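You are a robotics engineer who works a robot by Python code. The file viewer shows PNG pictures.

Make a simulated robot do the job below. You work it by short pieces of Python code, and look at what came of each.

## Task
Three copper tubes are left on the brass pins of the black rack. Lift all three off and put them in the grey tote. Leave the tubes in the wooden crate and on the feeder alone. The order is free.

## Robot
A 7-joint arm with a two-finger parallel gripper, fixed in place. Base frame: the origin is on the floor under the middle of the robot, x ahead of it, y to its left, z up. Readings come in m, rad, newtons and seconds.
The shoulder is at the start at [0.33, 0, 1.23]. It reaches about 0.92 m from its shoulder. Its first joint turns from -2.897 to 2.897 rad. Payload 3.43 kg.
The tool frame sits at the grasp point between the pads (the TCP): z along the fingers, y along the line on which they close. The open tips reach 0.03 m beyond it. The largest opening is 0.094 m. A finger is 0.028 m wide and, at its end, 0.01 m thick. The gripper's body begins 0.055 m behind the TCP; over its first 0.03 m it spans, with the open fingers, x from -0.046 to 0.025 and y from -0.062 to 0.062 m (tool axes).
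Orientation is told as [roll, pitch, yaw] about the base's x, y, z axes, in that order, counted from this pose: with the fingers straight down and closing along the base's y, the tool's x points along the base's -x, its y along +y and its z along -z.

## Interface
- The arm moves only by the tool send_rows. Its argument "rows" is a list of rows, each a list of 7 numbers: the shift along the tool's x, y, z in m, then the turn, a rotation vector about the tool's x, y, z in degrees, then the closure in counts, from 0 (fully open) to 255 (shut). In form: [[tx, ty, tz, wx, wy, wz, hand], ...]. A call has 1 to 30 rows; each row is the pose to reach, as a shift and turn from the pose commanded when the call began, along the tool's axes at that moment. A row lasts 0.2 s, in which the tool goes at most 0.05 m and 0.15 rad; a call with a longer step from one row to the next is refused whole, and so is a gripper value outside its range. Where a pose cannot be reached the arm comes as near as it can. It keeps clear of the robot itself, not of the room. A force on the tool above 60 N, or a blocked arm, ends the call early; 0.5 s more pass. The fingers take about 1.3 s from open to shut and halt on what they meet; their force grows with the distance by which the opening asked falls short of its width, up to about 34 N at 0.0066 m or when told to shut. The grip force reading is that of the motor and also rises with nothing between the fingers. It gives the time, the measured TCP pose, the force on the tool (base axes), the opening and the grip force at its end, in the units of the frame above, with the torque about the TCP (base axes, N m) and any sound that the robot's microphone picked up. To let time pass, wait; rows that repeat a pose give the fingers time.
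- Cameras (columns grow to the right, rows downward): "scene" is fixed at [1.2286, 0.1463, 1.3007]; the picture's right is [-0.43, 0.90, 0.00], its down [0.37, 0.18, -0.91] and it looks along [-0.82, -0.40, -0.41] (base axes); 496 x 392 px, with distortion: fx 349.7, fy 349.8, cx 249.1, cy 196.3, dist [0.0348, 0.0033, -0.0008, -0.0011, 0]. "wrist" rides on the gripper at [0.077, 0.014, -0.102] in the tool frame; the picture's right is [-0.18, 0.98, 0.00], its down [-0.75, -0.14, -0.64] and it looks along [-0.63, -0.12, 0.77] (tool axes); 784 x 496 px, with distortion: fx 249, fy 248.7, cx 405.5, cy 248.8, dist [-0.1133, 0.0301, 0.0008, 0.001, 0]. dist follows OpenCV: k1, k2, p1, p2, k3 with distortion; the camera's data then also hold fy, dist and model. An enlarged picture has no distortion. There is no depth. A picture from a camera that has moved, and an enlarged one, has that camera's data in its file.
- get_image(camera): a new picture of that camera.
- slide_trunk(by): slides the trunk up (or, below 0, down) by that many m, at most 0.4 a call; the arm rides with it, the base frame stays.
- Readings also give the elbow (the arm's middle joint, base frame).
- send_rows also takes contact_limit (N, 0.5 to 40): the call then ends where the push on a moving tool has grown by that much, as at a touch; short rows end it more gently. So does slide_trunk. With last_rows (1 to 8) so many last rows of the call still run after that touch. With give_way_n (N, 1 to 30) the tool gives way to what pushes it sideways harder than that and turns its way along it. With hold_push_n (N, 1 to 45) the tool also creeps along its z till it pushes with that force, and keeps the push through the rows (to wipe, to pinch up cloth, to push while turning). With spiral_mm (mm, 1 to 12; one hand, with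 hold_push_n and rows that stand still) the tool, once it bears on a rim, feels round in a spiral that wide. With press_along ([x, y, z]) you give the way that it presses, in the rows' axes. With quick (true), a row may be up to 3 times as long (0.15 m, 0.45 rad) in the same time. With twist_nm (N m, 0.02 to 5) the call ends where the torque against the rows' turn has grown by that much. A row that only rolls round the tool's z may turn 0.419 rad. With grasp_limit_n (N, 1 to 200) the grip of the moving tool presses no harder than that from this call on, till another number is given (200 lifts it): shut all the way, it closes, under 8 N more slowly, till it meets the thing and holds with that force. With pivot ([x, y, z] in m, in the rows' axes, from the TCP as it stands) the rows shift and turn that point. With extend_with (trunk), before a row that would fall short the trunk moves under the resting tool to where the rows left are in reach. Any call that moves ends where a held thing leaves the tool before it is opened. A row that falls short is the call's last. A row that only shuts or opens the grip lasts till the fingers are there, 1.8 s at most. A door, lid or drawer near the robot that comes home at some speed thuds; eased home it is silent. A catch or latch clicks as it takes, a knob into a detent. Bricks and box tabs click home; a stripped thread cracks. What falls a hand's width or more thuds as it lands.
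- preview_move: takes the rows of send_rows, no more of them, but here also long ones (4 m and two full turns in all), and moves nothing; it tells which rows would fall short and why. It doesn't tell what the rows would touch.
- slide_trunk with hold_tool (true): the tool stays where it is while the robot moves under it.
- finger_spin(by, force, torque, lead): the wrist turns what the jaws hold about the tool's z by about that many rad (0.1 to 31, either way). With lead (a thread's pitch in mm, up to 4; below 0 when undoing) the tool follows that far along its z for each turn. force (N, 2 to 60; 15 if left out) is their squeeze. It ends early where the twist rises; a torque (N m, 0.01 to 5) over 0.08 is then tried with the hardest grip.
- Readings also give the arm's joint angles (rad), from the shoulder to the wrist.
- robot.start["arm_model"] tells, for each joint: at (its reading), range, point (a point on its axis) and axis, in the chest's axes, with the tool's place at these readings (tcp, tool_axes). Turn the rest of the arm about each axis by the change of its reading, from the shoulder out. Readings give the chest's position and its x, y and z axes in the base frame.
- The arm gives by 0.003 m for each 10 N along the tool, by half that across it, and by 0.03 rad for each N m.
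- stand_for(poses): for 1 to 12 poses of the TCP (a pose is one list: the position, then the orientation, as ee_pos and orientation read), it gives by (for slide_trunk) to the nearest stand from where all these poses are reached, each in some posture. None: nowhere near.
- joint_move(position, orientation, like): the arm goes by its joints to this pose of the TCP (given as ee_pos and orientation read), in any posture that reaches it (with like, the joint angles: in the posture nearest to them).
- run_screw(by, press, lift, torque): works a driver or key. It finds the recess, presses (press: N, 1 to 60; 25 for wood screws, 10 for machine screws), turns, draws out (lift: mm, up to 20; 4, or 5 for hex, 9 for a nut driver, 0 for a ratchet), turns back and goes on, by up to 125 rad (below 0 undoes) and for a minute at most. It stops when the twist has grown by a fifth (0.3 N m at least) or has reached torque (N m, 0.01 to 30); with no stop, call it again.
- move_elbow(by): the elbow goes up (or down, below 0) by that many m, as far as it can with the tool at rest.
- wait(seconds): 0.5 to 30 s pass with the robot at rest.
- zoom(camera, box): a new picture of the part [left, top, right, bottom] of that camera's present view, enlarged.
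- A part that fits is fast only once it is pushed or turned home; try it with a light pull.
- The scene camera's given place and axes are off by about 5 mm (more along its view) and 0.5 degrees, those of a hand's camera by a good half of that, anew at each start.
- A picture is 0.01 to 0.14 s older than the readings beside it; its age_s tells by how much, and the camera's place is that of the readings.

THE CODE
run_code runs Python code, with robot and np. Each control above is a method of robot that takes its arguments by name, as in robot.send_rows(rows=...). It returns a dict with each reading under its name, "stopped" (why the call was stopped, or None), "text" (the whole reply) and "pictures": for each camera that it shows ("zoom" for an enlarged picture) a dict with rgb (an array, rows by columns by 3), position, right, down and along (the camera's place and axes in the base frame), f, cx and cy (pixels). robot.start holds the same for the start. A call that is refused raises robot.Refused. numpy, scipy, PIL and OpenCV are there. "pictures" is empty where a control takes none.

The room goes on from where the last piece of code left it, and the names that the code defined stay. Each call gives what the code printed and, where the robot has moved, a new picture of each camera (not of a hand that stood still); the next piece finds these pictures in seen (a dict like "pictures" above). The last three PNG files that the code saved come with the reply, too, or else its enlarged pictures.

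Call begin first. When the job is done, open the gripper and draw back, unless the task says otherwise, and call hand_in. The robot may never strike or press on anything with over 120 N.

Request:
begin()

```text
The code runs in /workdir/runs/start0.
t: 0.0
ee_pos: [0.6391, 0.1435, 1.1635]
orientation: [0.0, 0.0, -0.001]
ft_force: [0.9, -0.2, 0.6]
wrist_torque: [-0.01, -0.01, 0.03]
width: 0.094
finger_force: 0.0
joint angles: [0.595, 1.7, -1.251, 2.073, -1.299, 1.784, -1.614]
elbow: [0.6536, -0.1782, 1.2899]
trunk travel left (down, up): [-0.425, 0.185]
chest position: [0.3297, 0.0009, 1.2291]
chest axes: [[1.0, -0.0002, -0.0002], [0.0002, 1.0, 0.0], [0.0002, 0.0, 1.0]]
at 0 s; pictures: scene, wrist
```

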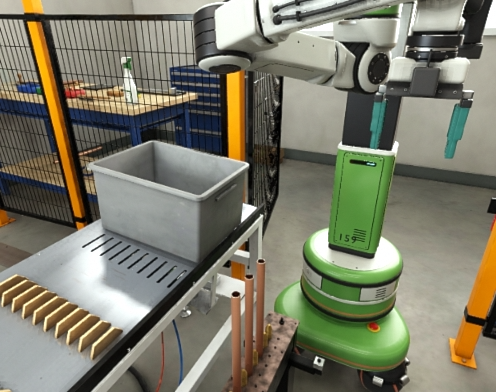

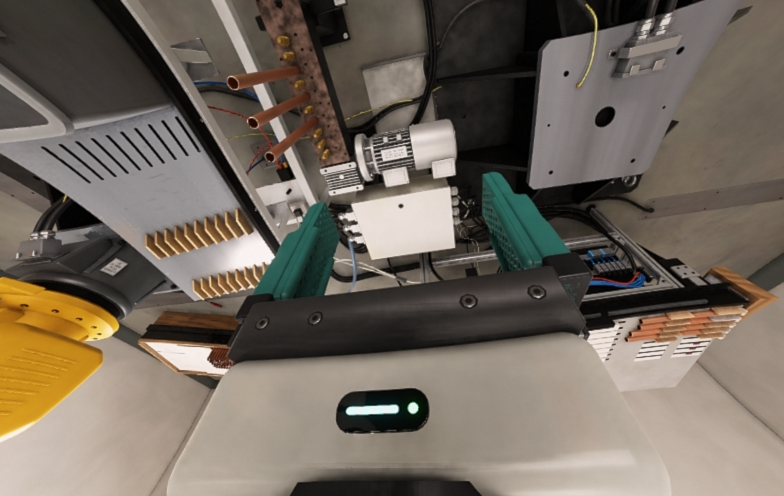

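```python
import json
s=robot.start
for k,v in s.items():
    if k not in('pictures','text'): print(k,v)
for c,p in s['pictures'].items():
    print(c,{k:v for k,v in p.items() if k!='rgb'})
z1=robot.zoom(camera='scene',box=[200,240,330,392])
z2=robot.zoom(camera='wrist',box=[200,0,380,180])
z3=robot.zoom(camera='scene',box=[70,120,280,290])
for z in (z1,z2,z3):
    print({k:(v if k!='rgb' else v.shape) for k,v in z['pictures']['zoom'].items()})
```

```text
stopped None
t 0.0
ee_pos [0.6391, 0.1435, 1.1635]
orientation [0.0, 0.0, -0.001]
ft_force [0.9, -0.2, 0.6]
wrist_torque [-0.01, -0.01, 0.03]
width 0.094
finger_force 0.0
joint angles [0.595, 1.7, -1.251, 2.073, -1.299, 1.784, -1.614]
elbow [0.6536, -0.1782, 1.2899]
trunk travel left (down, up) [-0.425, 0.185]
chest position [0.3297, 0.0009, 1.2291]
chest axes [[1.0, -0.0002, -0.0002], [0.0002, 1.0, 0.0], [0.0002, 0.0, 1.0]]
arm_model {'at': [0.59551, 1.6996, -1.2514, 2.07275, -1.29905, 1.78303, -1.6146], 'range': [[-2.86234, 2.86234], [-1.15192, 2.16421], [-2.56563, 2.56563], [0.03491, 2.56563], [-2.86234, 2.86234], [-2.00713, 2.00713], [-3.00197, 3.00197]], 'point': [[-0.0003, 0.0, 0.1003], [-0.0002, 0.0, 0.0003], [0.0911, -0.0619, 0.0146], [0.3231, -0.176, 0.0597], [0.3636, -0.0769, 0.0917], [0.3085, 0.1443, 0.139], [0.3085, 0.1444, 0.069]], 'axis': [[0.0002, 0.0, -1.0], [-0.5609, -0.8279, -0.0001], [0.821, -0.5562, 0.1286], [-0.2772, -0.1916, 0.9415], [0.0424, 0.9765, 0.2112], [-0.9991, 0.0434, -0.0002], [0.0002, 0.0005, -1.0]], 'slides': [False, False, False, False, False, False, False], 'tcp': [0.3085, 0.1445, -0.066], 'tool_axes': [[-1.0, -0.0003, -0.0002], [-0.0003, 1.0, 0.0005], [0.0002, 0.0005, -1.0]]}
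scene {'position': array([1.2286, 0.1463, 1.3007]), 'right': array([-0.4341,  0.9009,  0.    ]), 'down': array([ 0.3724,  0.1795, -0.9105]), 'along': array([-0.8203, -0.3953, -0.4134]), 'f': 349.7, 'cx': 249.1, 'cy': 196.3, 'fy': 349.8, 'dist': array([ 0.0348,  0.0033, -0.0008, -0.0011,  0.    ]), 'model': 'radial', 'age_s': 0.051}
wrist {'position': array([0.5612, 0.1575, 1.2647]), 'right': array([ 1.833e-01,  9.830e-01, -2.000e-04]), 'down': array([ 0.7548, -0.1406,  0.6408]), 'along': array([ 0.6299, -0.1176, -0.7677]), 'f': 249.0, 'cx': 405.5, 'cy': 248.8, 'fy': 248.7, 'dist': array([-0.1133,  0.0301,  0.0008,  0.001 ,  0.    ]), 'model': 'radial', 'age_s': 0.03}
{'position': array([1.2286, 0.1463, 1.3007]), 'right': array([-0.4341,  0.9009,  0.    ]), 'down': array([ 0.3724,  0.1795, -0.9105]), 'along': array([-0.8203, -0.3953, -0.4134]), 'f': 903.5, 'cx': 206.9, 'cy': -112.8, 'age_s': 0.051, 'rgb': (388, 496, 3)}
{'position': array([0.5612, 0.1575, 1.2647]), 'right': array([ 1.833e-01,  9.830e-01, -2.000e-04]), 'down': array([ 0.7548, -0.1406,  0.6408]), 'along': array([ 0.6299, -0.1176, -0.7677]), 'f': 593.5, 'cx': 698.1, 'cy': 667.1, 'age_s': 0.03, 'rgb': (501, 784, 3)}
{'position': array([1.2286, 0.1463, 1.3007]), 'right': array([-0.4341,  0.9009,  0.    ]), 'down': array([ 0.3724,  0.1795, -0.9105]), 'along': array([-0.8203, -0.3953, -0.4134]), 'f': 800.0, 'cx': 415.3, 'cy': 174.0, 'age_s': 0.051, 'rgb': (388, 496, 3)}
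at 0 s; pictures: 002_zoom.png, 003_zoom.png, 004_zoom.png
```

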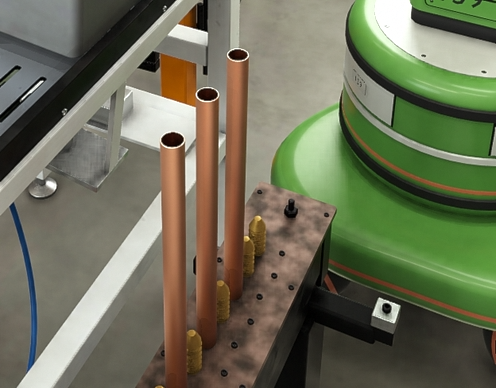

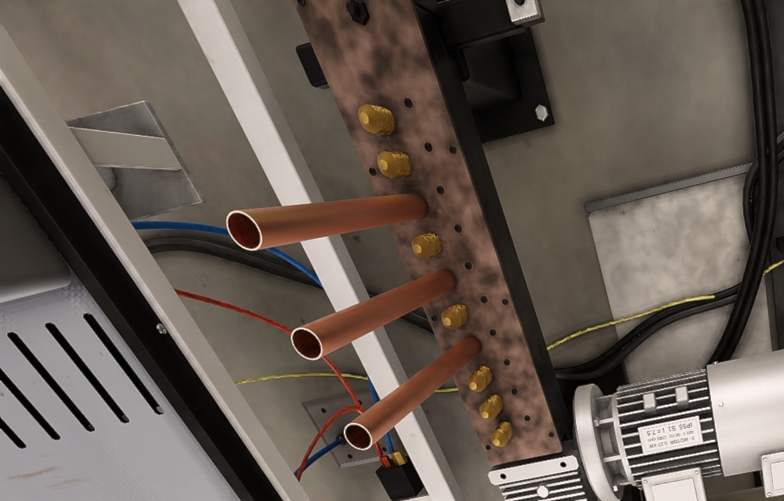

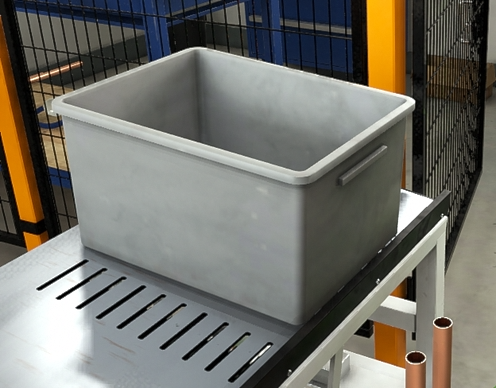

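```python
import cv2
from scipy.spatial.transform import Rotation as Rot
from PIL import Image
np.set_printoptions(precision=4,suppress=True)
def ray(p,uv):
    u,v=uv
    f=p['f'];fy=p.get('fy',f)
    if 'dist' in p and p['dist'] is not None:
        K=np.array([[f,0,p['cx']],[0,fy,p['cy']],[0,0,1]])
        x,y=cv2.undistortPointsIter(np.array([[[u,v]]],float),K,np.array(p['dist'],float),None,None,(3,100,1e-9))[0,0]
    else: x,y=(u-p['cx'])/f,(v-p['cy'])/fy
    d=x*np.array(p['right'])+y*np.array(p['down'])+np.array(p['along'])
    return np.array(p['position']),d/np.linalg.norm(d)
def tri(*obs):
    A=np.zeros((3,3));b=np.zeros(3);rs=[ray(p,uv) for p,uv in obs]
    for o,d in rs:
        M=np.eye(3)-np.outer(d,d);A+=M;b+=M@o
    X=np.linalg.solve(A,b)
    return X,[round(float(np.linalg.norm(np.cross(X-o,d))),4) for o,d in rs]
def onz(p,uv,z):
    o,d=ray(p,uv);return o+d*(z-o[2])/d[2]
def proj(p,X):
    q=np.array(X)-p['position'];c=np.array([q@p['right'],q@p['down'],q@p['along']])
    f=p['f'];fy=p.get('fy',f)
    K=np.array([[f,0,p['cx']],[0,fy,p['cy']],[0,0,1]])
    return cv2.projectPoints(c[None],np.zeros(3),np.zeros(3),K,np.array(p.get('dist',np.zeros(5)),float))[0][0,0]
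Z1,Z2,Z3=[z['pictures']['zoom'] for z in (z1,z2,z3)]
for a,b in [((238,54),(243,230)),((207,94),(307,343)),((172,140),(358,436)),((291,204),(357,9)),((258,218),(366,117))]:
    print(tri((Z1,a),(Z2,b)))
print('base',tri((Z1,(233,298)),(Z2,(418,207))),tri((Z1,(207,345)),(Z2,(447,281))))
S0=s['pictures']['scene'];W0=s['pictures']['wrist']
Image.fromarray(W0['rgb'][:300,:330]).resize((990,900),Image.LANCZOS).save('a.png')
```

```text
(array([ 0.5346, -0.151 ,  0.7725]), [0.0031, 0.0031])
(array([ 0.6041, -0.1514,  0.7704]), [0.0037, 0.0037])
(array([ 0.6741, -0.1519,  0.7689]), [0.0036, 0.0036])
(array([ 0.3902, -0.1348,  0.4578]), [0.0045, 0.0045])
(array([ 0.4632, -0.1513,  0.4925]), [0.0037, 0.0037])
base (array([ 0.5337, -0.1541,  0.4338]), [0.001, 0.001]) (array([ 0.6041, -0.1533,  0.4354]), [0.0013, 0.0013])
at 0 s; pictures: a.png
```

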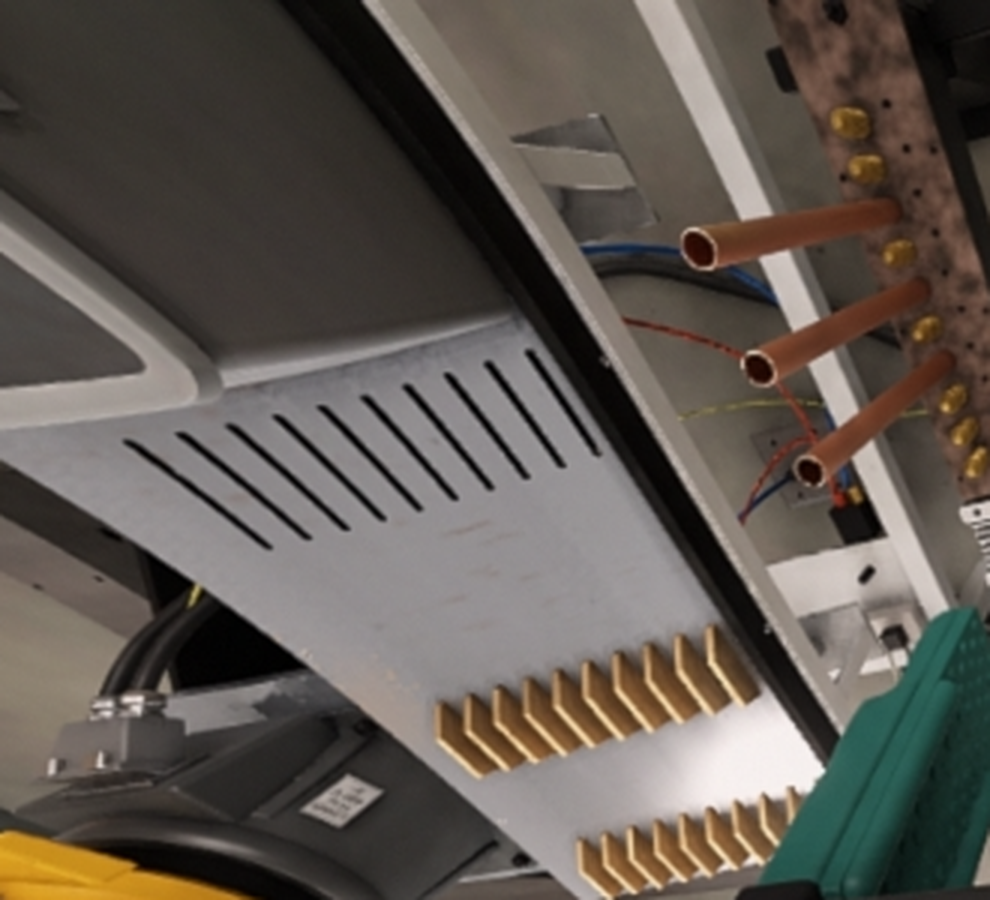

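```python
print('rim',tri((Z3,(303,176)),(W0,(66,127))))
print('base',tri((Z3,(297,324)),(W0,(172,104))))
print('slot',tri((Z3,(270,345)),(W0,(177,117))),tri((Z3,(231,380)),(W0,(199,151))),tri((Z3,(85,261)),(W0,(42.5,147))),tri((Z3,(39,289)),(W0,(89,182))))
z4=robot.zoom(camera='scene',box=[0,0,496,392])
```

```text
rim (array([ 0.543 , -0.322 ,  0.9206]), [0.0052, 0.0052])
base (array([ 0.5348, -0.3496,  0.7059]), [0.0061, 0.0061])
slot (array([ 0.5587, -0.3774,  0.6822]), [0.0045, 0.0045]) (array([ 0.638 , -0.3769,  0.6846]), [0.0047, 0.0047]) (array([ 0.5591, -0.6845,  0.7247]), [0.0055, 0.0055]) (array([ 0.6398, -0.6811,  0.7261]), [0.0057, 0.0057])
at 0 s; pictures: 005_zoom.png
```

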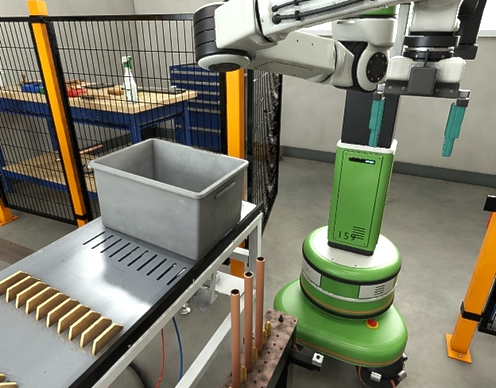

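```python
R0=np.diag([-1.,1,-1])
def o2R(o): return Rot.from_euler('xyz',o).as_matrix()@R0
def R2o(R): return Rot.from_matrix(R@R0.T).as_euler('xyz')
def Rx(d): return Rot.from_euler('x',d,degrees=True).as_matrix()
def Ry(d): return Rot.from_euler('y',d,degrees=True).as_matrix()
def Rz(d): return Rot.from_euler('z',d,degrees=True).as_matrix()
st={'r':robot.start,'hand':0}
def cur(): r=st['r'];return np.array(r['ee_pos']),o2R(r['orientation'])
def show(r):
    st['r']=r
    print({k:r.get(k) for k in ('t','stopped','ee_pos','orientation','ft_force','wrist_torque','width','finger_force','joint angles','elbow','chest position')})
    return r
def mkrows(p,R=None,hand=None,step=0.03,ang=0.1,frm=None):
    p0,Rc=cur() if frm is None else frm
    if R is None:R=Rc
    if hand is None:hand=st['hand']
    d=Rc.T@(np.array(p)-p0);w=Rot.from_matrix(Rc.T@R).as_rotvec()
    n=max(1,int(np.ceil(max(np.linalg.norm(d)/step,np.linalg.norm(w)/ang))))
    return [list(map(float,np.r_[d*k/n,np.degrees(w)*k/n]))+[hand] for k in range(1,n+1)]
def go(p,R=None,hand=None,step=0.03,ang=0.1,**kw):
    if R is None:R=cur()[1]
    while True:
        rows=mkrows(p,R,hand,step,ang)
        r=robot.send_rows(rows=rows[:30],**kw);st['r']=r
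        if hand is not None: st['hand']=hand
        if len(rows)<=30 or r['stopped']:break
    show(r)
    if r['stopped'] or 'short' in r['text']: print(r['text'])
    return r
def prev(p,R=None,step=0.04,ang=0.14):
    r=robot.preview_move(rows=mkrows(p,R,None,step,ang)[:30]);print(r['text']);return r
Rt=Rz(90)@R0
Rg=Rx(-90)@Rt
print(Rg,R2o(Rg))
print(robot.stand_for(poses=[[x,-0.135,z]+list(R2o(Rg)) for x in (0.535,0.674) for z in (0.63,0.72)])['text'])
print(robot.stand_for(poses=[[0.39,-0.53,z]+list(R2o(Rt)) for z in (0.74,1.1)])['text'])
prev([0.5,-0.35,1.16],Rt)
print('post',onz(S0,(238,275),0),onz(S0,(465,358),0),onz(S0,(272,225),0))
for uv in [(303,178),(412,102),(197,48),(54,103)]:
    print(uv,[onz(Z3,uv,z) for z in (0.92,0.975)])
```

```text
solution.py:74: UserWarning: Gimbal lock detected. Setting third angle to zero since it is not possible to uniquely determine all angles.
[[-0. -1.  0.]
 [-0.  0. -1.]
 [ 1. -0. -0.]] [-1.5708  1.5708  0.    ]
by: -0.2
by: -0.1
would fall short: row 7, 8, 9, 10, 11, 12, 13 (row 7: joint 6, 7 at its end (1 is at the shoulder); short by 0.012 m and 0.035 rad; another posture of the arm reaches the last pose; with extend_with the robot looks for a place from which the rows are in reach)
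post [-0.2929 -0.6608  0.    ] [-0.2099  0.5122  0.    ] [-0.9517 -0.7106  0.    ]
(303, 178) [array([ 0.5386, -0.3281,  0.92  ]), array([ 0.6383, -0.2596,  0.975 ])]
(412, 102) [array([ 0.25  , -0.3306,  0.92  ]), array([ 0.3914, -0.2617,  0.975 ])]
(197, 48) [array([ 0.1563, -0.7976,  0.92  ]), array([ 0.3112, -0.6612,  0.975 ])]
(54, 103) [array([ 0.4762, -0.7901,  0.92  ]), array([ 0.5849, -0.6548,  0.975 ])]
at 0 s; pictures: scene, wrist
```

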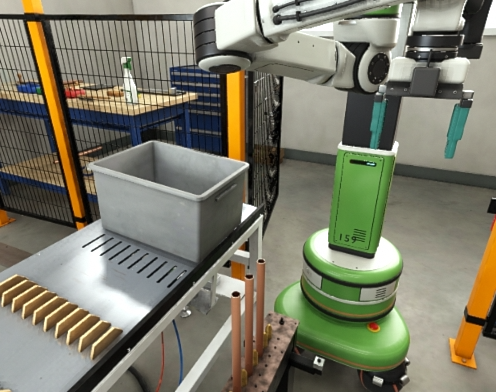

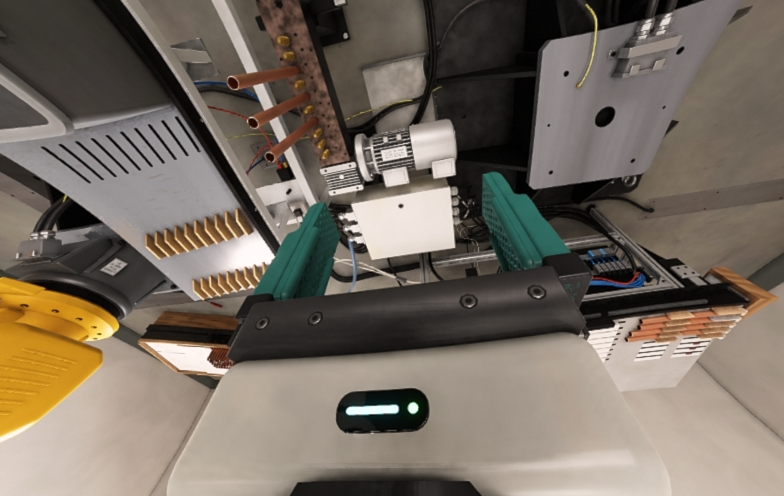

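```python
from scipy.optimize import least_squares
M=robot.start['arm_model']
q0=np.array(M['at']);PT=np.array(M['point']);AX=np.array(M['axis']);AX/=np.linalg.norm(AX,axis=1)[:,None];RG=np.array(M['range'])
TA=np.array(M['tool_axes']).T
def fk(q,cz=1.2291):
    R=np.eye(3);t=np.zeros(3);pts=[]
    for i in range(7):
        pts.append(R@PT[i]+t)
        Ri=Rot.from_rotvec(AX[i]*(q[i]-q0[i])).as_matrix()
        t=t+R@(PT[i]-Ri@PT[i]);R=R@Ri
    c=np.array([0.3297,0.0009,cz])
    return R@np.array(M['tcp'])+t+c,R@TA,np.array(pts)+c
def ik(p,R,cz,qi,q3=None,w=0.01):
    def f(q):
        a,b,_=fk(q,cz)
        e=[a-p,0.3*Rot.from_matrix(b@R.T).as_rotvec(),w*0.1*(q-qi)]
        if q3 is not None:e.append([0.1*(q[2]-q3)])
        return np.concatenate(e)
    s=least_squares(f,np.clip(qi,RG[:,0]+1e-3,RG[:,1]-1e-3),bounds=(RG[:,0],RG[:,1]))
    return s.x,np.linalg.norm(s.fun[:6])
print(fk(q0))
rng=np.random.default_rng(0)
def sols(p,R,cz,q3s=(-1,-0.5,0,0.5,1)):
    for q3 in q3s:
        out=[]
        for k in range(8):
            qi=rng.uniform(RG[:,0],RG[:,1])*0.7;qi[2]=q3;qi[1]=1.5;qi[3]=1.3;qi[0]=0
            q,e=ik(np.array(p),R,cz,qi,q3,w=0.001)
            if e<2e-3 and not any(np.abs(q-o).max()<0.1 for o in out):
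                out.append(q);print(np.round(q,2),'elbow',fk(q,cz)[2][3])
print('grasp');sols([0.604,-0.135,0.63],Rg,1.05,(-0.5,0,0.5))
print('tote');sols([0.39,-0.53,0.74],Rt,1.15,(-0.5,0,0.5))
```

```text
(array([0.6382, 0.1454, 1.1631]), array([[-1.    , -0.0003,  0.0002],
       [-0.0003,  1.    ,  0.0005],
       [-0.0002,  0.0005, -1.    ]]), array([[ 0.3294,  0.0009,  1.3294],
       [ 0.3295,  0.0009,  1.2294],
       [ 0.4208, -0.061 ,  1.2437],
       [ 0.6528, -0.1751,  1.2888],
       [ 0.6933, -0.076 ,  1.3208],
       [ 0.6382,  0.1452,  1.3681],
       [ 0.6382,  0.1453,  1.2981]]))
grasp
[ 0.41 -0.3  -0.5   1.97  1.42  1.62  1.43] elbow [0.2649 0.049  0.6862]
[ 0.45 -0.26 -0.5   1.55 -1.68 -1.63 -1.32] elbow [0.2793 0.0454 0.6835]
[-0.26 -0.22 -0.    1.55 -1.51 -1.82 -1.33] elbow [ 0.2879 -0.0102  0.6799]
[-0.25 -0.26 -0.    1.98  1.53  1.82  1.42] elbow [ 0.2739 -0.0136  0.6819]
[-0.95 -0.26  0.49  1.56 -1.33 -2.01 -1.3 ] elbow [ 0.3066 -0.0617  0.6834]
tote
[ 1.68  0.52 -0.5   1.54  0.26 -1.99 -2.7 ] elbow [ 0.3234 -0.2129  0.8449]
[ 1.9   0.59 -0.5   1.41 -2.85  1.93  0.21] elbow [ 0.2715 -0.2277  0.8614]
[ 1.34  0.51 -0.    1.48 -0.   -1.99 -2.91] elbow [ 0.3794 -0.2079  0.8454]
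[ 1.22  0.52  0.52  1.54  2.86  1.99 -0.22] elbow [ 0.3861 -0.2063  0.8455]
at 0 s; pictures: none, as the robot has not moved
```

```python
print('grasp');sols([0.604,-0.135,0.63],Rg,1.05,(-2.4,-2,-1.5,1.5,2,2.4))
print('tote');sols([0.39,-0.53,0.74],Rt,1.15,(-2.4,-2,-1.5,1.5,2,2.4))
```

```text
grasp
[-1.04  1.18  2.4   1.72 -0.22  0.8   2.61] elbow [0.5208 0.274  0.8834]
tote
[ 1.94  1.74 -2.4   1.7   1.69 -0.73 -1.94] elbow [ 0.2191 -0.3535  1.1862]
[ 1.97  1.66 -2.4   1.28 -1.15  0.83  0.68] elbow [ 0.2086 -0.3519  1.1564]
[ 2.11  1.44 -2.    1.26 -1.57  1.12  0.74] elbow [ 0.1692 -0.3299  1.087 ]
[ 2.17  1.43 -2.    1.69  1.36 -1.17 -1.97] elbow [ 0.1533 -0.3204  1.081 ]
[ 2.22  0.93 -1.5   1.66  0.94 -1.68 -2.19] elbow [ 0.1779 -0.2607  0.932 ]
[ 2.2   1.1  -1.5   1.28 -2.04  1.5   0.66] elbow [ 0.1655 -0.2901  0.9844]
[ 0.72  1.1   1.5   1.28 -1.1  -1.5   2.71] elbow [ 0.5546 -0.2458  0.9845]
[ 0.69  0.93  1.5   1.66  2.2   1.68 -0.72] elbow [ 0.536  -0.2197  0.9318]
[ 0.75  1.42  2.    1.69  1.78  1.17 -0.95] elbow [ 0.5736 -0.2723  1.0808]
[-0.98 -0.87  2.    1.32 -2.36  1.72  0.51] elbow [ 0.1952 -0.2618  0.9223]
[ 0.8   1.44  2.    1.26 -1.58 -1.12  2.63] elbow [ 0.5599 -0.2854  1.0871]
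[ 0.95  1.66  2.4   1.28 -1.99 -0.83  2.69] elbow [ 0.5266 -0.3156  1.1564]
[ 0.97  1.74  2.4   1.7   1.45  0.73 -0.97] elbow [ 0.5171 -0.3194  1.1861]
at 0 s; pictures: none, as the robot has not moved
```

```python
prev([0.60,-0.05,1.16])
r=go([0.60,-0.05,1.16])
```

```text
every row is in reach
{'t': 1.9, 'stopped': None, 'ee_pos': [0.6003, -0.0495, 1.1601], 'orientation': [0.001, 0.0, 0.001], 'ft_force': [0.1, -0.7, -0.4], 'wrist_torque': [0.0, 0.02, -0.03], 'width': 0.094, 'finger_force': 0.0, 'joint angles': [1.312, 1.756, -1.227, 2.281, -1.203, 1.702, -2.117], 'elbow': [0.4589, -0.3393, 1.3086], 'chest position': [0.3301, 0.0003, 1.2282]}
at 2 s; pictures: scene, wrist
```

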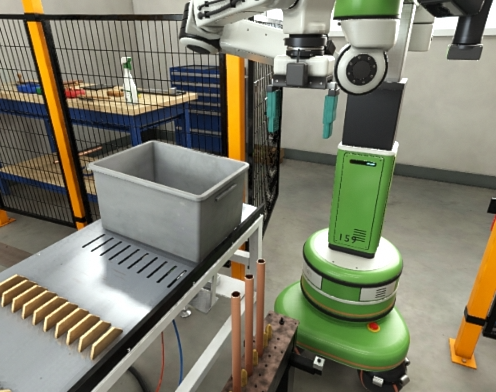

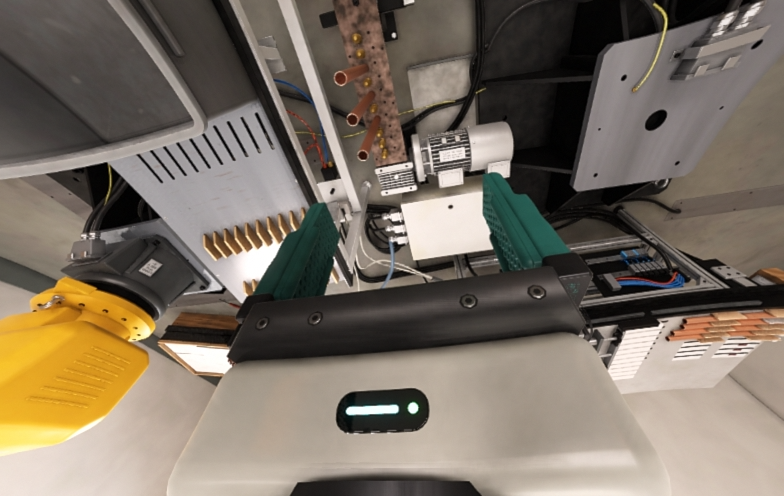

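```python
W1=seen['wrist']
for n,a,b in [('plate hole',(605,117),(656,120)),('plate c1',(529,187),(574,190)),('plate c2',(543,43),(606,45)),('plate h',(566,73),(624,77)),('yellow wire end',(579,86),(634,91)),('box knob',(401,206),(451,207)),('motor cap',(452,121),(510,123)),('gearbox',(341,177),(397,177)),('tote rim',(66,127),(201,127))]:
    print(n,tri((W0,a),(W1,b)))
z5=robot.zoom(camera='wrist',box=[290,20,430,180]);Z5=z5['pictures']['zoom']
```

```text
plate hole (array([0.8379, 0.8087, 0.3657]), [0.0003, 0.0003])
plate c1 (array([1.0631, 0.556 , 0.3851]), [0.0022, 0.0022])
plate c2 (array([0.594 , 0.5669, 0.3545]), [0.0021, 0.0021])
plate h (array([0.6843, 0.6437, 0.3669]), [0.0001, 0.0001])
yellow wire end (array([0.7298, 0.6954, 0.3629]), [0.0017, 0.0017])
box knob (array([1.0362, 0.0511, 0.4255]), [0.0008, 0.0008])
motor cap (array([0.7673, 0.2728, 0.3951]), [0.0007, 0.0007])
gearbox (array([ 0.8651, -0.1262,  0.4569]), [0.0001, 0.0001])
tote rim (array([ 0.5423, -0.3331,  0.9059]), [0.0004, 0.0004])
at 2 s; pictures: 013_zoom.png
```

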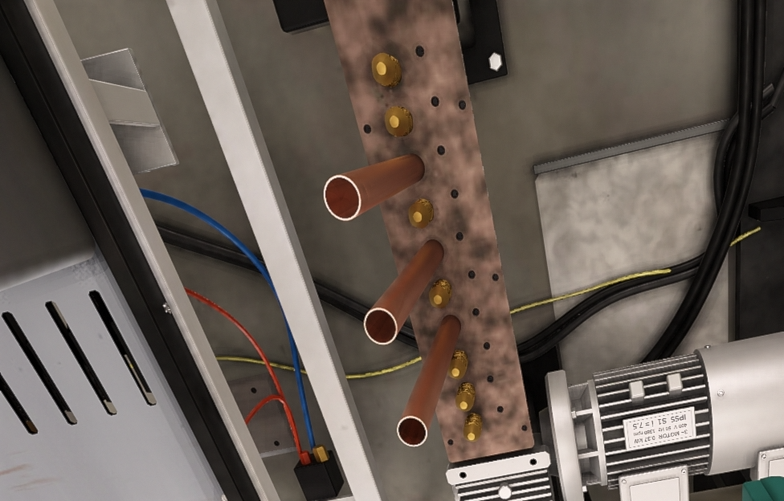

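```python
for a,b in [((342,197),(243,230)),((381,326),(307,343)),((412,431),(358,436)),((381,68),(366,117)),((419,51),(408,103)),((441,150),(440,190))]:
    print(tri((Z5,a),(Z2,b)))
def sols(p,R,cz,q3s,n=14):
    res=[]
    for q3 in q3s:
        out=[]
        for k in range(n):
            qi=rng.uniform(RG[:,0],RG[:,1])*0.8;qi[2]=q3;qi[1]=1.5;qi[3]=1.5;qi[0]=-np.arctan2(p[1],p[0]-0.33)-0.7*np.sign(q3)
            q,e=ik(np.array(p),R,cz,qi,q3,w=0.001)
            if e<2e-3 and not any(np.abs(q-o).max()<0.1 for o in out):
                out.append(q);print(np.round(q,2),'elbow',fk(q,cz)[2][3])
        res+=out
    return res
print('mid');m=sols([0.70,-0.05,1.10],Rt,1.229,(1.6,2.0,2.3))
print('grasp');g=sols([0.604,-0.135,0.63],Rg,1.05,(1.6,2.0,2.3))
```

```text
(array([ 0.5346, -0.1497,  0.7688]), [0.0, 0.0])
(array([ 0.6047, -0.1494,  0.7667]), [0.0003, 0.0003])
(array([ 0.6746, -0.1494,  0.7664]), [0.0003, 0.0003])
(array([ 0.4625, -0.1516,  0.4818]), [0.0004, 0.0004])
(array([ 0.455 , -0.1212,  0.4385]), [0.0001, 0.0001])
(array([ 0.525 , -0.1199,  0.4411]), [0.0002, 0.0002])
mid
[-0.9   1.91  1.6   2.03 -1.86 -1.4  -2.67] elbow [0.5763 0.2529 1.3501]
[-0.94  2.15  1.6   2.41  1.18  1.13  0.19] elbow [0.5442 0.2295 1.431 ]
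grasp
[-1.21  1.08  2.3   1.8   0.14  0.75  2.32] elbow [0.4672 0.2853 0.8523]
at 2 s; pictures: none, as the robot has not moved
```

```python
r=show(robot.slide_trunk(by=0.15))
cz=r['chest position'][2]
m=sols([0.70,-0.05,1.15],Rt,cz,(1.8,2.1))
```

```text
{'t': 4.3, 'stopped': None, 'ee_pos': [0.6019, -0.0472, 1.3108], 'orientation': [0.0, 0.0, -0.001], 'ft_force': [0.7, -0.4, 0.6], 'wrist_torque': [-0.02, 0.02, 0.0], 'width': 0.094, 'finger_force': 0.0, 'joint angles': [1.307, 1.751, -1.232, 2.283, -1.211, 1.702, -2.112], 'elbow': [0.4576, -0.3428, 1.4587], 'chest position': [0.3302, -0.0008, 1.3797]}
[-0.88  1.82  1.8   2.45  1.58  1.23  0.03] elbow [0.5874 0.2565 1.4649]
[-0.85  1.78  1.8   2.04 -1.66 -1.28 -2.73] elbow [0.5985 0.2501 1.4476]
[-0.73  2.1   2.1   2.05 -1.88 -0.9  -2.64] elbow [0.5978 0.1967 1.5495]
at 4 s; pictures: scene, wrist
```

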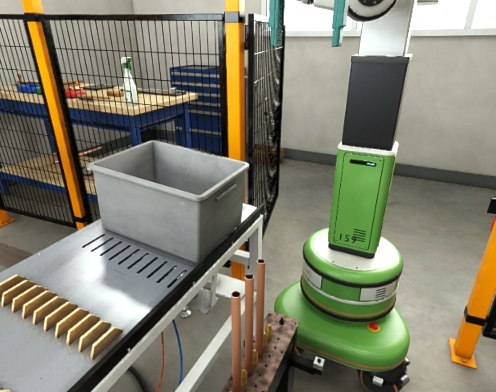

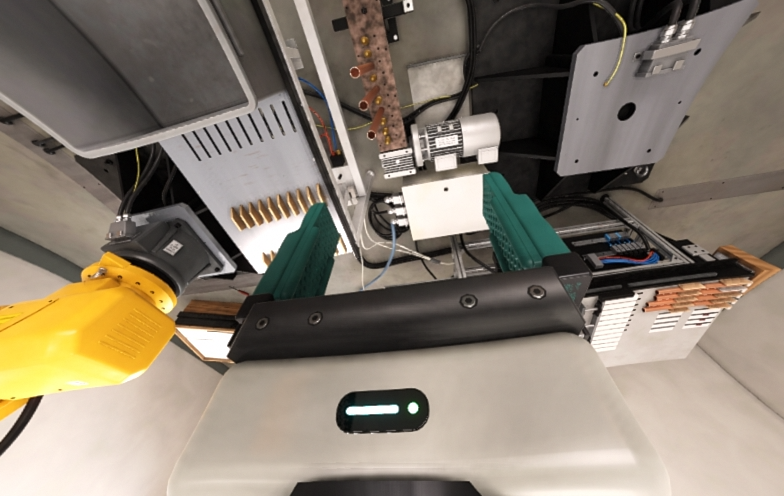

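```python
W2=seen['wrist']
print('yellow robot',tri((W1,(150,267)),(W2,(173,247))),tri((W1,(57,300)),(W2,(101,271))),tri((W1,(148,356)),(W2,(169,336))))
try:
    r=show(robot.joint_move(position=[0.72,-0.05,1.15],orientation=[0,0,np.pi/2],like=[-0.8,1.9,1.9,2.38,1.5,1.15,0.05]));print(r['text'])
except robot.Refused as e: print('refused',e)
```

```text
yellow robot (array([ 1.042 , -1.3725,  0.4935]), [0.0007, 0.0007]) (array([ 0.9719, -1.4965,  0.7191]), [0.0036, 0.0036]) (array([ 1.6479, -1.9148,  0.6064]), [0.0086, 0.0086])
refused it found no way there; nothing moved
at 4 s; pictures: scene, wrist
```

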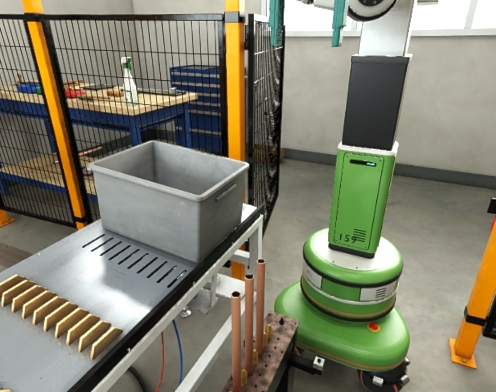

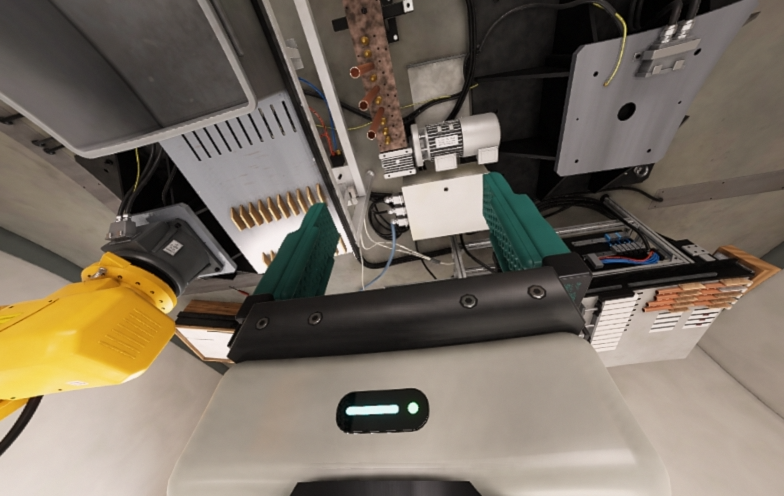

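```python
qc=np.array(st['r']['joint angles'])
qT,e=ik(np.array([0.72,-0.05,1.15]),Rt,cz,np.array([-0.8,1.9,1.9,2.38,1.5,1.15,0.05]),1.9);print(qT,e)
WP=[qc,np.array([0.75,1.1,-0.7,2.1,-0.6,1.8,-1.5]),np.array([0.1,0.75,0.0,2.0,0,1.8,-1.0]),np.array([-0.6,1.1,0.9,2.1,0.7,1.7,-0.5]),qT]
for a,b in zip(WP[:-1],WP[1:]):
    for t in (0,0.33,0.66,1):
        p,R,pts=fk(a+(b-a)*t,cz);print('tcp',p,'z',R[:,2],'elbow',pts[3],'wrist',pts[5])
    print()
```

```text
[-0.8142  1.9699  1.9     2.3805  1.5106  1.0623  0.0873] 8.390587329932862e-07
tcp [ 0.5997 -0.0467  1.3098] z [ 0.0001 -0.0005 -1.    ] elbow [ 0.4582 -0.3401  1.4588] wrist [ 0.5997 -0.0467  1.5148]
tcp [0.5842 0.0216 1.3546] z [-0.1333  0.3258 -0.936 ] elbow [ 0.5197 -0.3198  1.3857] wrist [ 0.6115 -0.0452  1.5464]
tcp [0.5589 0.0503 1.4036] z [-0.3613  0.5533 -0.7506] elbow [ 0.5686 -0.277   1.3116] wrist [ 0.633  -0.0632  1.5574]
tcp [0.5421 0.0397 1.4419] z [-0.6256  0.6275 -0.4634] elbow [ 0.5974 -0.2157  1.2374] wrist [ 0.6704 -0.089   1.5368]

tcp [0.5421 0.0397 1.4419] z [-0.6256  0.6275 -0.4634] elbow [ 0.5974 -0.2157  1.2374] wrist [ 0.6704 -0.089   1.5368]
tcp [0.5292 0.0091 1.4774] z [-0.8061  0.544  -0.233 ] elbow [ 0.6199 -0.1516  1.2027] wrist [ 0.6944 -0.1025  1.525 ]
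tcp [ 0.5354 -0.0379  1.4836] z [-0.9343  0.3561 -0.0176] elbow [ 0.6235 -0.0875  1.1684] wrist [ 0.727  -0.1109  1.4871]
tcp [ 0.5602 -0.0872  1.4571] z [-0.982   0.0984  0.1614] elbow [ 0.6085 -0.0271  1.1342] wrist [ 0.7615 -0.1073  1.4239]

tcp [ 0.5602 -0.0872  1.4571] z [-0.982   0.0984  0.1614] elbow [ 0.6085 -0.0271  1.1342] wrist [ 0.7615 -0.1073  1.4239]
tcp [ 0.5602 -0.1423  1.4512] z [-0.9855 -0.1694  0.0102] elbow [0.6341 0.03   1.1669] wrist [ 0.7622 -0.1075  1.449 ]
tcp [ 0.5836 -0.1795  1.4067] z [-0.8969 -0.3927 -0.2031] elbow [0.6415 0.0966 1.1996] wrist [ 0.7674 -0.0989  1.4482]
tcp [ 0.6276 -0.1778  1.3292] z [-0.7302 -0.5119 -0.4525] elbow [0.6277 0.1693 1.2326] wrist [ 0.7773 -0.0728  1.4219]

tcp [ 0.6276 -0.1778  1.3292] z [-0.7302 -0.5119 -0.4525] elbow [0.6277 0.1693 1.2326] wrist [ 0.7773 -0.0728  1.4219]
tcp [ 0.6519 -0.1962  1.2629] z [-0.4973 -0.428  -0.7547] elbow [0.639  0.2013 1.3246] wrist [ 0.7538 -0.1084  1.4175]
tcp [ 0.6892 -0.1511  1.1932] z [-0.2304 -0.2386 -0.9434] elbow [0.6269 0.2224 1.4187] wrist [ 0.7364 -0.1021  1.3865]
tcp [ 0.72 -0.05  1.15] z [ 0.  0. -1.] elbow [0.5931 0.2286 1.513 ] wrist [ 0.72   -0.0499  1.355 ]
at 4 s; pictures: none, as the robot has not moved
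```

```python
WP=[qc,np.array([0.8,1.15,-0.85,2.05,-1.1,0.7,-1.5]),np.array([0.15,0.6,0.0,2.0,0,0.2,-1.0]),np.array([-0.55,1.15,1.0,2.05,1.1,0.6,-0.5]),qT]
for a,b in zip(WP[:-1],WP[1:]):
    for t in (0,0.33,0.66,1):
        p,R,pts=fk(a+(b-a)*t,cz);print('tcp',p,'z',R[:,2],'elbow',pts[3],'wrist',pts[5])
    print()
```

```text
tcp [ 0.5997 -0.0467  1.3098] z [ 0.0001 -0.0005 -1.    ] elbow [ 0.4582 -0.3401  1.4588] wrist [ 0.5997 -0.0467  1.5148]
tcp [0.6484 0.0695 1.3591] z [ 0.1326  0.5424 -0.8296] elbow [ 0.5151 -0.3224  1.3901] wrist [ 0.6213 -0.0418  1.5291]
tcp [0.6776 0.1439 1.4514] z [ 0.1439  0.9126 -0.3827] elbow [ 0.5619 -0.2846  1.3208] wrist [ 0.6481 -0.0433  1.5298]
tcp [0.7144 0.1536 1.5485] z [0.155  0.9706 0.184 ] elbow [ 0.5927 -0.2296  1.2511] wrist [ 0.6827 -0.0453  1.5107]

tcp [0.7144 0.1536 1.5485] z [0.155  0.9706 0.184 ] elbow [ 0.5927 -0.2296  1.2511] wrist [ 0.6827 -0.0453  1.5107]
tcp [0.6976 0.0721 1.6441] z [-0.0056  0.7387  0.674 ] elbow [ 0.6104 -0.1611  1.1959] wrist [ 0.6987 -0.0793  1.5058]
tcp [ 0.7426 -0.0462  1.6462] z [0.0655 0.323  0.9441] elbow [ 0.602  -0.0936  1.1437] wrist [ 0.7291 -0.1123  1.4526]
tcp [ 0.825  -0.1393  1.5507] z [ 0.3309 -0.0501  0.9423] elbow [ 0.5673 -0.035   1.0951] wrist [ 0.7571 -0.129   1.3576]

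tcp [ 0.825  -0.1393  1.5507] z [ 0.3309 -0.0501  0.9423] elbow [ 0.5673 -0.035   1.0951] wrist [ 0.7571 -0.129   1.3576]
tcp [ 0.7713 -0.2083  1.5975] z [ 0.0049 -0.3442  0.9389] elbow [0.6161 0.012  1.1417] wrist [ 0.7702 -0.1377  1.405 ]
tcp [ 0.7489 -0.2773  1.5628] z [-0.1705 -0.7212  0.6714] elbow [0.6425 0.0777 1.1926] wrist [ 0.7838 -0.1295  1.4251]
tcp [ 0.781  -0.2988  1.4515] z [-0.0925 -0.982   0.1646] elbow [0.6417 0.1553 1.247 ] wrist [ 0.8    -0.0975  1.4177]

tcp [ 0.781  -0.2988  1.4515] z [-0.0925 -0.982   0.1646] elbow [0.6417 0.1553 1.247 ] wrist [ 0.8    -0.0975  1.4177]
tcp [ 0.7362 -0.3064  1.336 ] z [-0.1493 -0.9056 -0.3969] elbow [0.647  0.191  1.3346] wrist [ 0.7668 -0.1207  1.4173]
tcp [ 0.7262 -0.2181  1.2165] z [-0.0782 -0.5436 -0.8357] elbow [0.6302 0.217  1.4237] wrist [ 0.7423 -0.1066  1.3878]
tcp [ 0.72 -0.05  1.15] z [ 0.  0. -1.] elbow [0.5931 0.2286 1.513 ] wrist [ 0.72   -0.0499  1.355 ]
at 4 s; pictures: none, as the robot has not moved
```

```python
WP=[qc,np.array([0.8,1.15,-0.85,1.85,-1.1,0.7,-1.5]),np.array([0.15,0.6,0.0,1.75,0,-0.3,-1.0]),np.array([-0.5,1.15,1.0,1.85,1.1,0.6,-0.5]),qT]
def jm(q):
    cz=st['r']['chest position'][2]
    p,R,_=fk(q,cz)
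    r=show(robot.joint_move(position=list(map(float,p)),orientation=list(map(float,R2o(R))),like=list(map(float,q))))
    return r
for q in WP[1:]:
    print('aim',q,fk(q,cz)[0])
    try:
        r=jm(q)
        if r['stopped'] or np.abs(np.array(r['joint angles'])-q).max()>0.6: print(r['text']);break
    except robot.Refused as e: print('refused',e);break
```

```text
aim [ 0.8   1.15 -0.85  1.85 -1.1   0.7  -1.5 ] [0.8049 0.1153 1.5447]
refused it found no way there; nothing moved
at 4 s; pictures: scene, wrist
```

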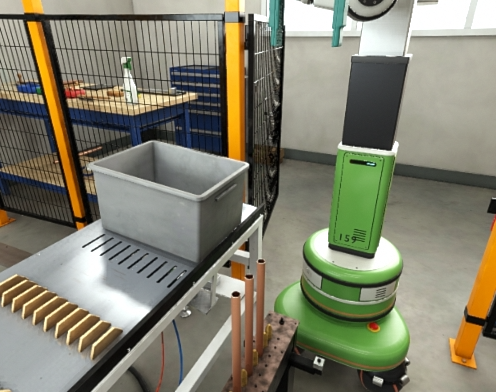

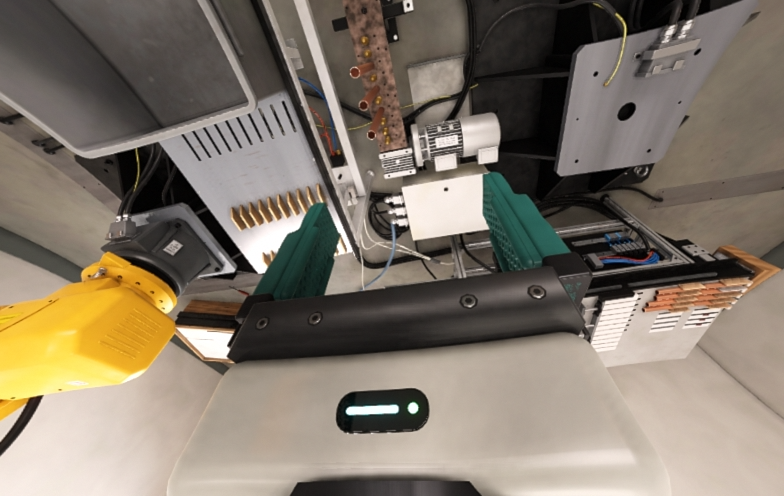

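```python
prev([0.76,-0.05,1.2])
r=go([0.76,-0.05,1.2])
qc=np.array(r['joint angles'])
for q in [WP[1],(qc+WP[1])/2]:
    print('aim',q,fk(q,cz)[0])
    try:
        r=jm(q);break
    except robot.Refused as e: print('refused',e)
```

```text
every row is in reach
{'t': 6.7, 'stopped': None, 'ee_pos': [0.7583, -0.0509, 1.2004], 'orientation': [0.0, 0.0, -0.001], 'ft_force': [-0.2, -0.4, -0.4], 'wrist_torque': [-0.04, 0.01, -0.02], 'width': 0.094, 'finger_force': 0.1, 'joint angles': [1.051, 1.602, -1.531, 1.84, -1.531, 1.602, -2.351], 'elbow': [0.5472, -0.3013, 1.3954], 'chest position': [0.3304, -0.0008, 1.3797]}
aim [ 0.8   1.15 -0.85  1.85 -1.1   0.7  -1.5 ] [0.8049 0.1153 1.5447]
refused it found no way there; nothing moved
aim [ 0.9255  1.376  -1.1905  1.845  -1.3155  1.151  -1.9255] [0.7982 0.1207 1.3445]
{'t': 8.0, 'stopped': None, 'ee_pos': [0.7997, 0.1202, 1.3453], 'orientation': [0.897, 0.05, -0.331], 'ft_force': [-0.4, -0.6, 0.7], 'wrist_torque': [0.01, -0.01, 0.01], 'width': 0.094, 'finger_force': 0.0, 'joint angles': [0.92, 1.372, -1.183, 1.841, -1.318, 1.162, -1.922], 'elbow': [0.5792, -0.2698, 1.3205], 'chest position': [0.3305, -0.0009, 1.3796]}
at 8 s; pictures: scene, wrist
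```

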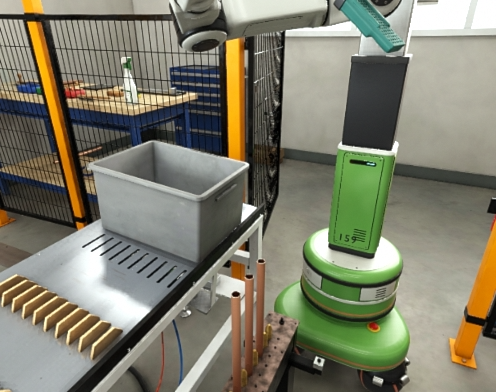

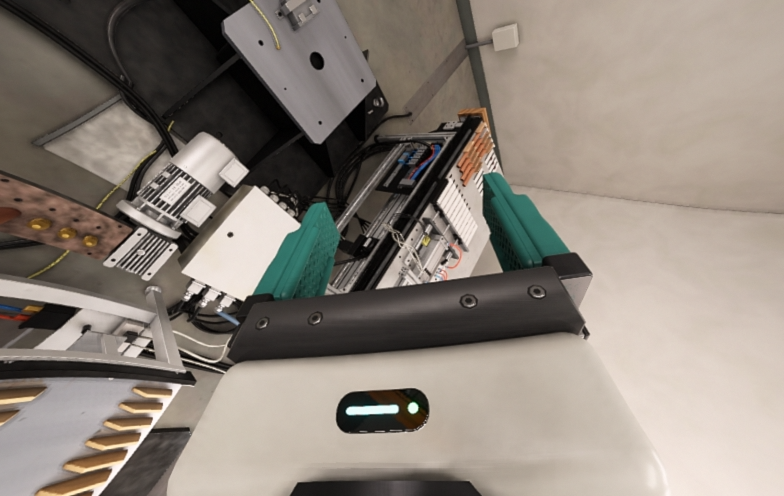

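```python
WP=[np.array(st['r']['joint angles']),np.array([0.7,1.0,-0.8,1.7,-1.0,0.6,-1.5]),np.array([0.15,0.55,0.0,1.65,0,-0.3,-1.0]),np.array([-0.5,1.1,1.0,1.8,1.1,0.6,-0.5]),qT]
path=[]
for a,b in zip(WP[:-1],WP[1:]):
    n=int(np.ceil(np.abs(b-a).max()/0.5))
    path+=[a+(b-a)*k/n for k in range(1,n+1)]
for i,q in enumerate(path): print(i,np.round(q,2),fk(q,cz)[0],fk(q,cz)[2][3])
for i,q in enumerate(path):
    try:
        r=jm(q)
        if r['stopped'] or np.abs(np.array(r['joint angles'])-q).max()>0.4: print(i,r['text']);break
    except robot.Refused as e: print(i,'refused',e);break
```

```text
0 [ 0.81  1.19 -0.99  1.77 -1.16  0.88 -1.71] [0.8286 0.1426 1.453 ] [ 0.5947 -0.2321  1.2599]
1 [ 0.7  1.  -0.8  1.7 -1.   0.6 -1.5] [0.8767 0.0857 1.5249] [ 0.5964 -0.1887  1.2016]
2 [ 0.42  0.78 -0.4   1.67 -0.5   0.15 -1.25] [ 0.9413 -0.0774  1.5441] [ 0.5946 -0.103   1.1392]
3 [ 0.15  0.55  0.    1.65  0.   -0.3  -1.  ] [ 1.0199 -0.1687  1.3129] [ 0.5529 -0.0328  1.0834]
4 [-0.07  0.73  0.33  1.7   0.37  0.   -0.83] [ 0.976  -0.2014  1.4612] [0.6044 0.007  1.1282]
5 [-0.28  0.92  0.67  1.75  0.73  0.3  -0.67] [ 0.9094 -0.2634  1.4959] [0.6359 0.066  1.1778]
6 [-0.5  1.1  1.   1.8  1.1  0.6 -0.5] [ 0.8829 -0.2886  1.4015] [0.6429 0.1361 1.2299]
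7 [-0.66  1.53  1.45  2.09  1.31  0.83 -0.21] [ 0.7767 -0.2718  1.2686] [0.6459 0.198  1.3713]
8 [-0.81  1.97  1.9   2.38  1.51  1.06  0.09] [ 0.72 -0.05  1.15] [0.5931 0.2286 1.513 ]
{'t': 9.6, 'stopped': None, 'ee_pos': [0.8276, 0.1425, 1.4538], 'orientation': [1.457, 0.448, -0.329], 'ft_force': [-0.1, -0.4, -0.5], 'wrist_torque': [-0.02, -0.02, 0.0], 'width': 0.094, 'finger_force': 0.1, 'joint angles': [0.929, 1.381, -1.244, 1.806, -0.859, 0.653, -1.888], 'elbow': [0.5804, -0.2749, 1.3206], 'chest position': [0.3307, -0.0004, 1.3771]}
1 refused it found no way there; nothing moved
at 10 s; pictures: scene, wrist
```

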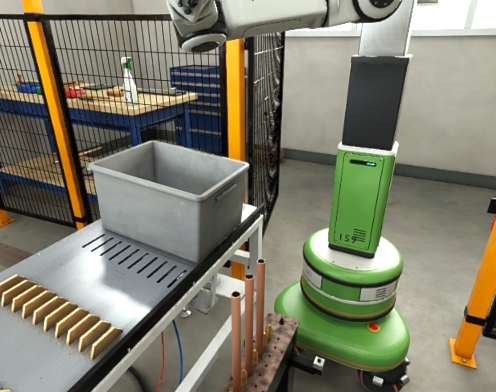

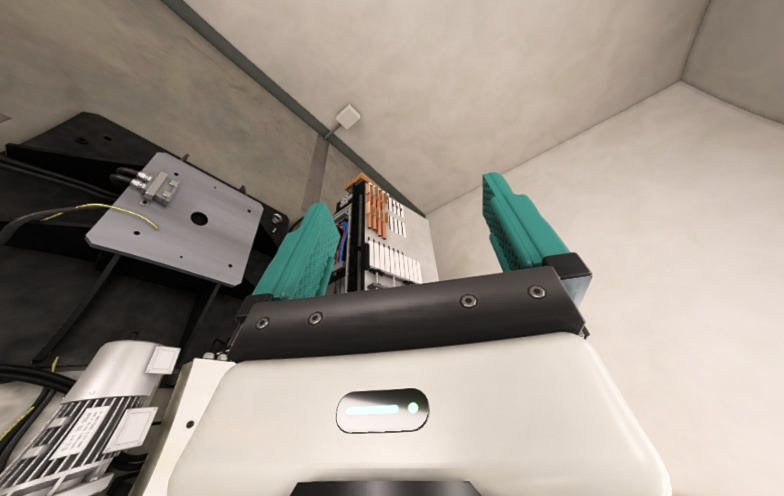

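```python
r=show(robot.move_elbow(by=-0.3));print(r['text'])
```

```text
{'t': 11.8, 'stopped': None, 'ee_pos': [0.8277, 0.1424, 1.4543], 'orientation': [1.459, 0.448, -0.326], 'ft_force': [0.5, 0.0, -0.4], 'wrist_torque': [-0.02, -0.02, 0.0], 'width': 0.094, 'finger_force': 0.1, 'joint angles': [0.12, 0.883, 0.031, 1.758, -1.751, 1.616, -1.62], 'elbow': [0.6379, -0.0398, 1.1742], 'chest position': [0.3296, 0.0004, 1.3796]}
t: 11.8
ee_pos: [0.8277, 0.1424, 1.4543]
orientation: [1.459, 0.448, -0.326]
ft_force: [0.5, 0.0, -0.4]
wrist_torque: [-0.02, -0.02, 0.0]
width: 0.094
finger_force: 0.1
joint angles: [0.12, 0.883, 0.031, 1.758, -1.751, 1.616, -1.62]
elbow: [0.6379, -0.0398, 1.1742]
out of reach, approached as far as the arm can: row 1
trunk travel left (down, up): [-0.575, 0.035]
chest position: [0.3296, 0.0004, 1.3796]
chest axes: [[1.0, -0.0002, -0.0002], [0.0002, 1.0, -0.0001], [0.0002, 0.0001, 1.0]]
at 12 s; pictures: scene, wrist
```

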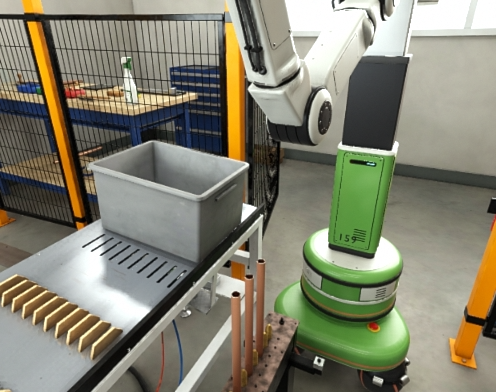

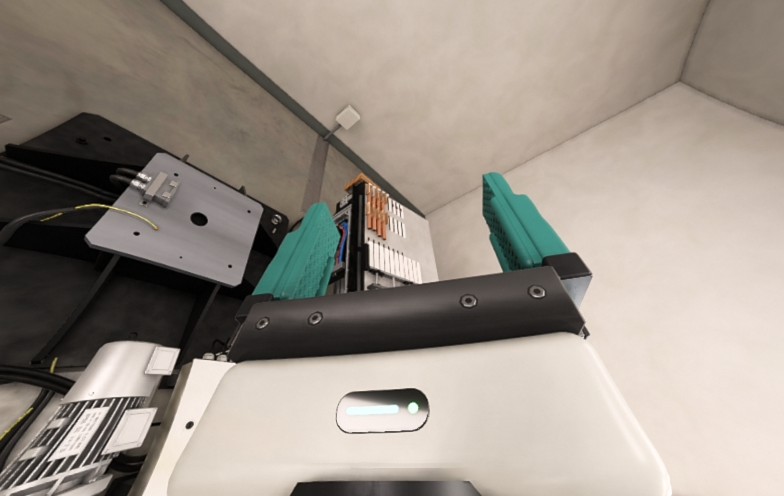

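```python
cands=[qT,np.array([-0.5,1.2,1.1,1.8,1.1,0.6,-0.5]),np.array([-0.4,1.0,0.8,1.6,-0.3,0.2,-0.8]),np.array([-0.2,0.9,0.45,1.65,-1.2,0.9,-1.2])]
for i,q in enumerate(cands):
    p,R,pts=fk(q,cz);print(i,p,R[:,2],pts[3])
    try:
        r=jm(q);break
    except robot.Refused as e: print(i,'refused',e)
```

```text
0 [ 0.72 -0.05  1.15] [ 0.  0. -1.] [0.5931 0.2286 1.513 ]
0 refused it found no way there; nothing moved
1 [ 0.8699 -0.3128  1.3868] [ 0.0356 -0.9978  0.0554] [0.6544 0.1403 1.2615]
{'t': 16.2, 'stopped': None, 'ee_pos': [0.8691, -0.313, 1.3885], 'orientation': [1.638, 0.418, -3.081], 'ft_force': [-0.7, -0.1, -0.6], 'wrist_torque': [0.01, 0.01, -0.03], 'width': 0.094, 'finger_force': 0.1, 'joint angles': [-0.55, 1.363, 1.236, 1.765, 0.778, 0.482, -0.291], 'elbow': [0.658, 0.1619, 1.313], 'chest position': [0.3301, -0.0007, 1.3767]}
at 16 s; pictures: scene, wrist
```

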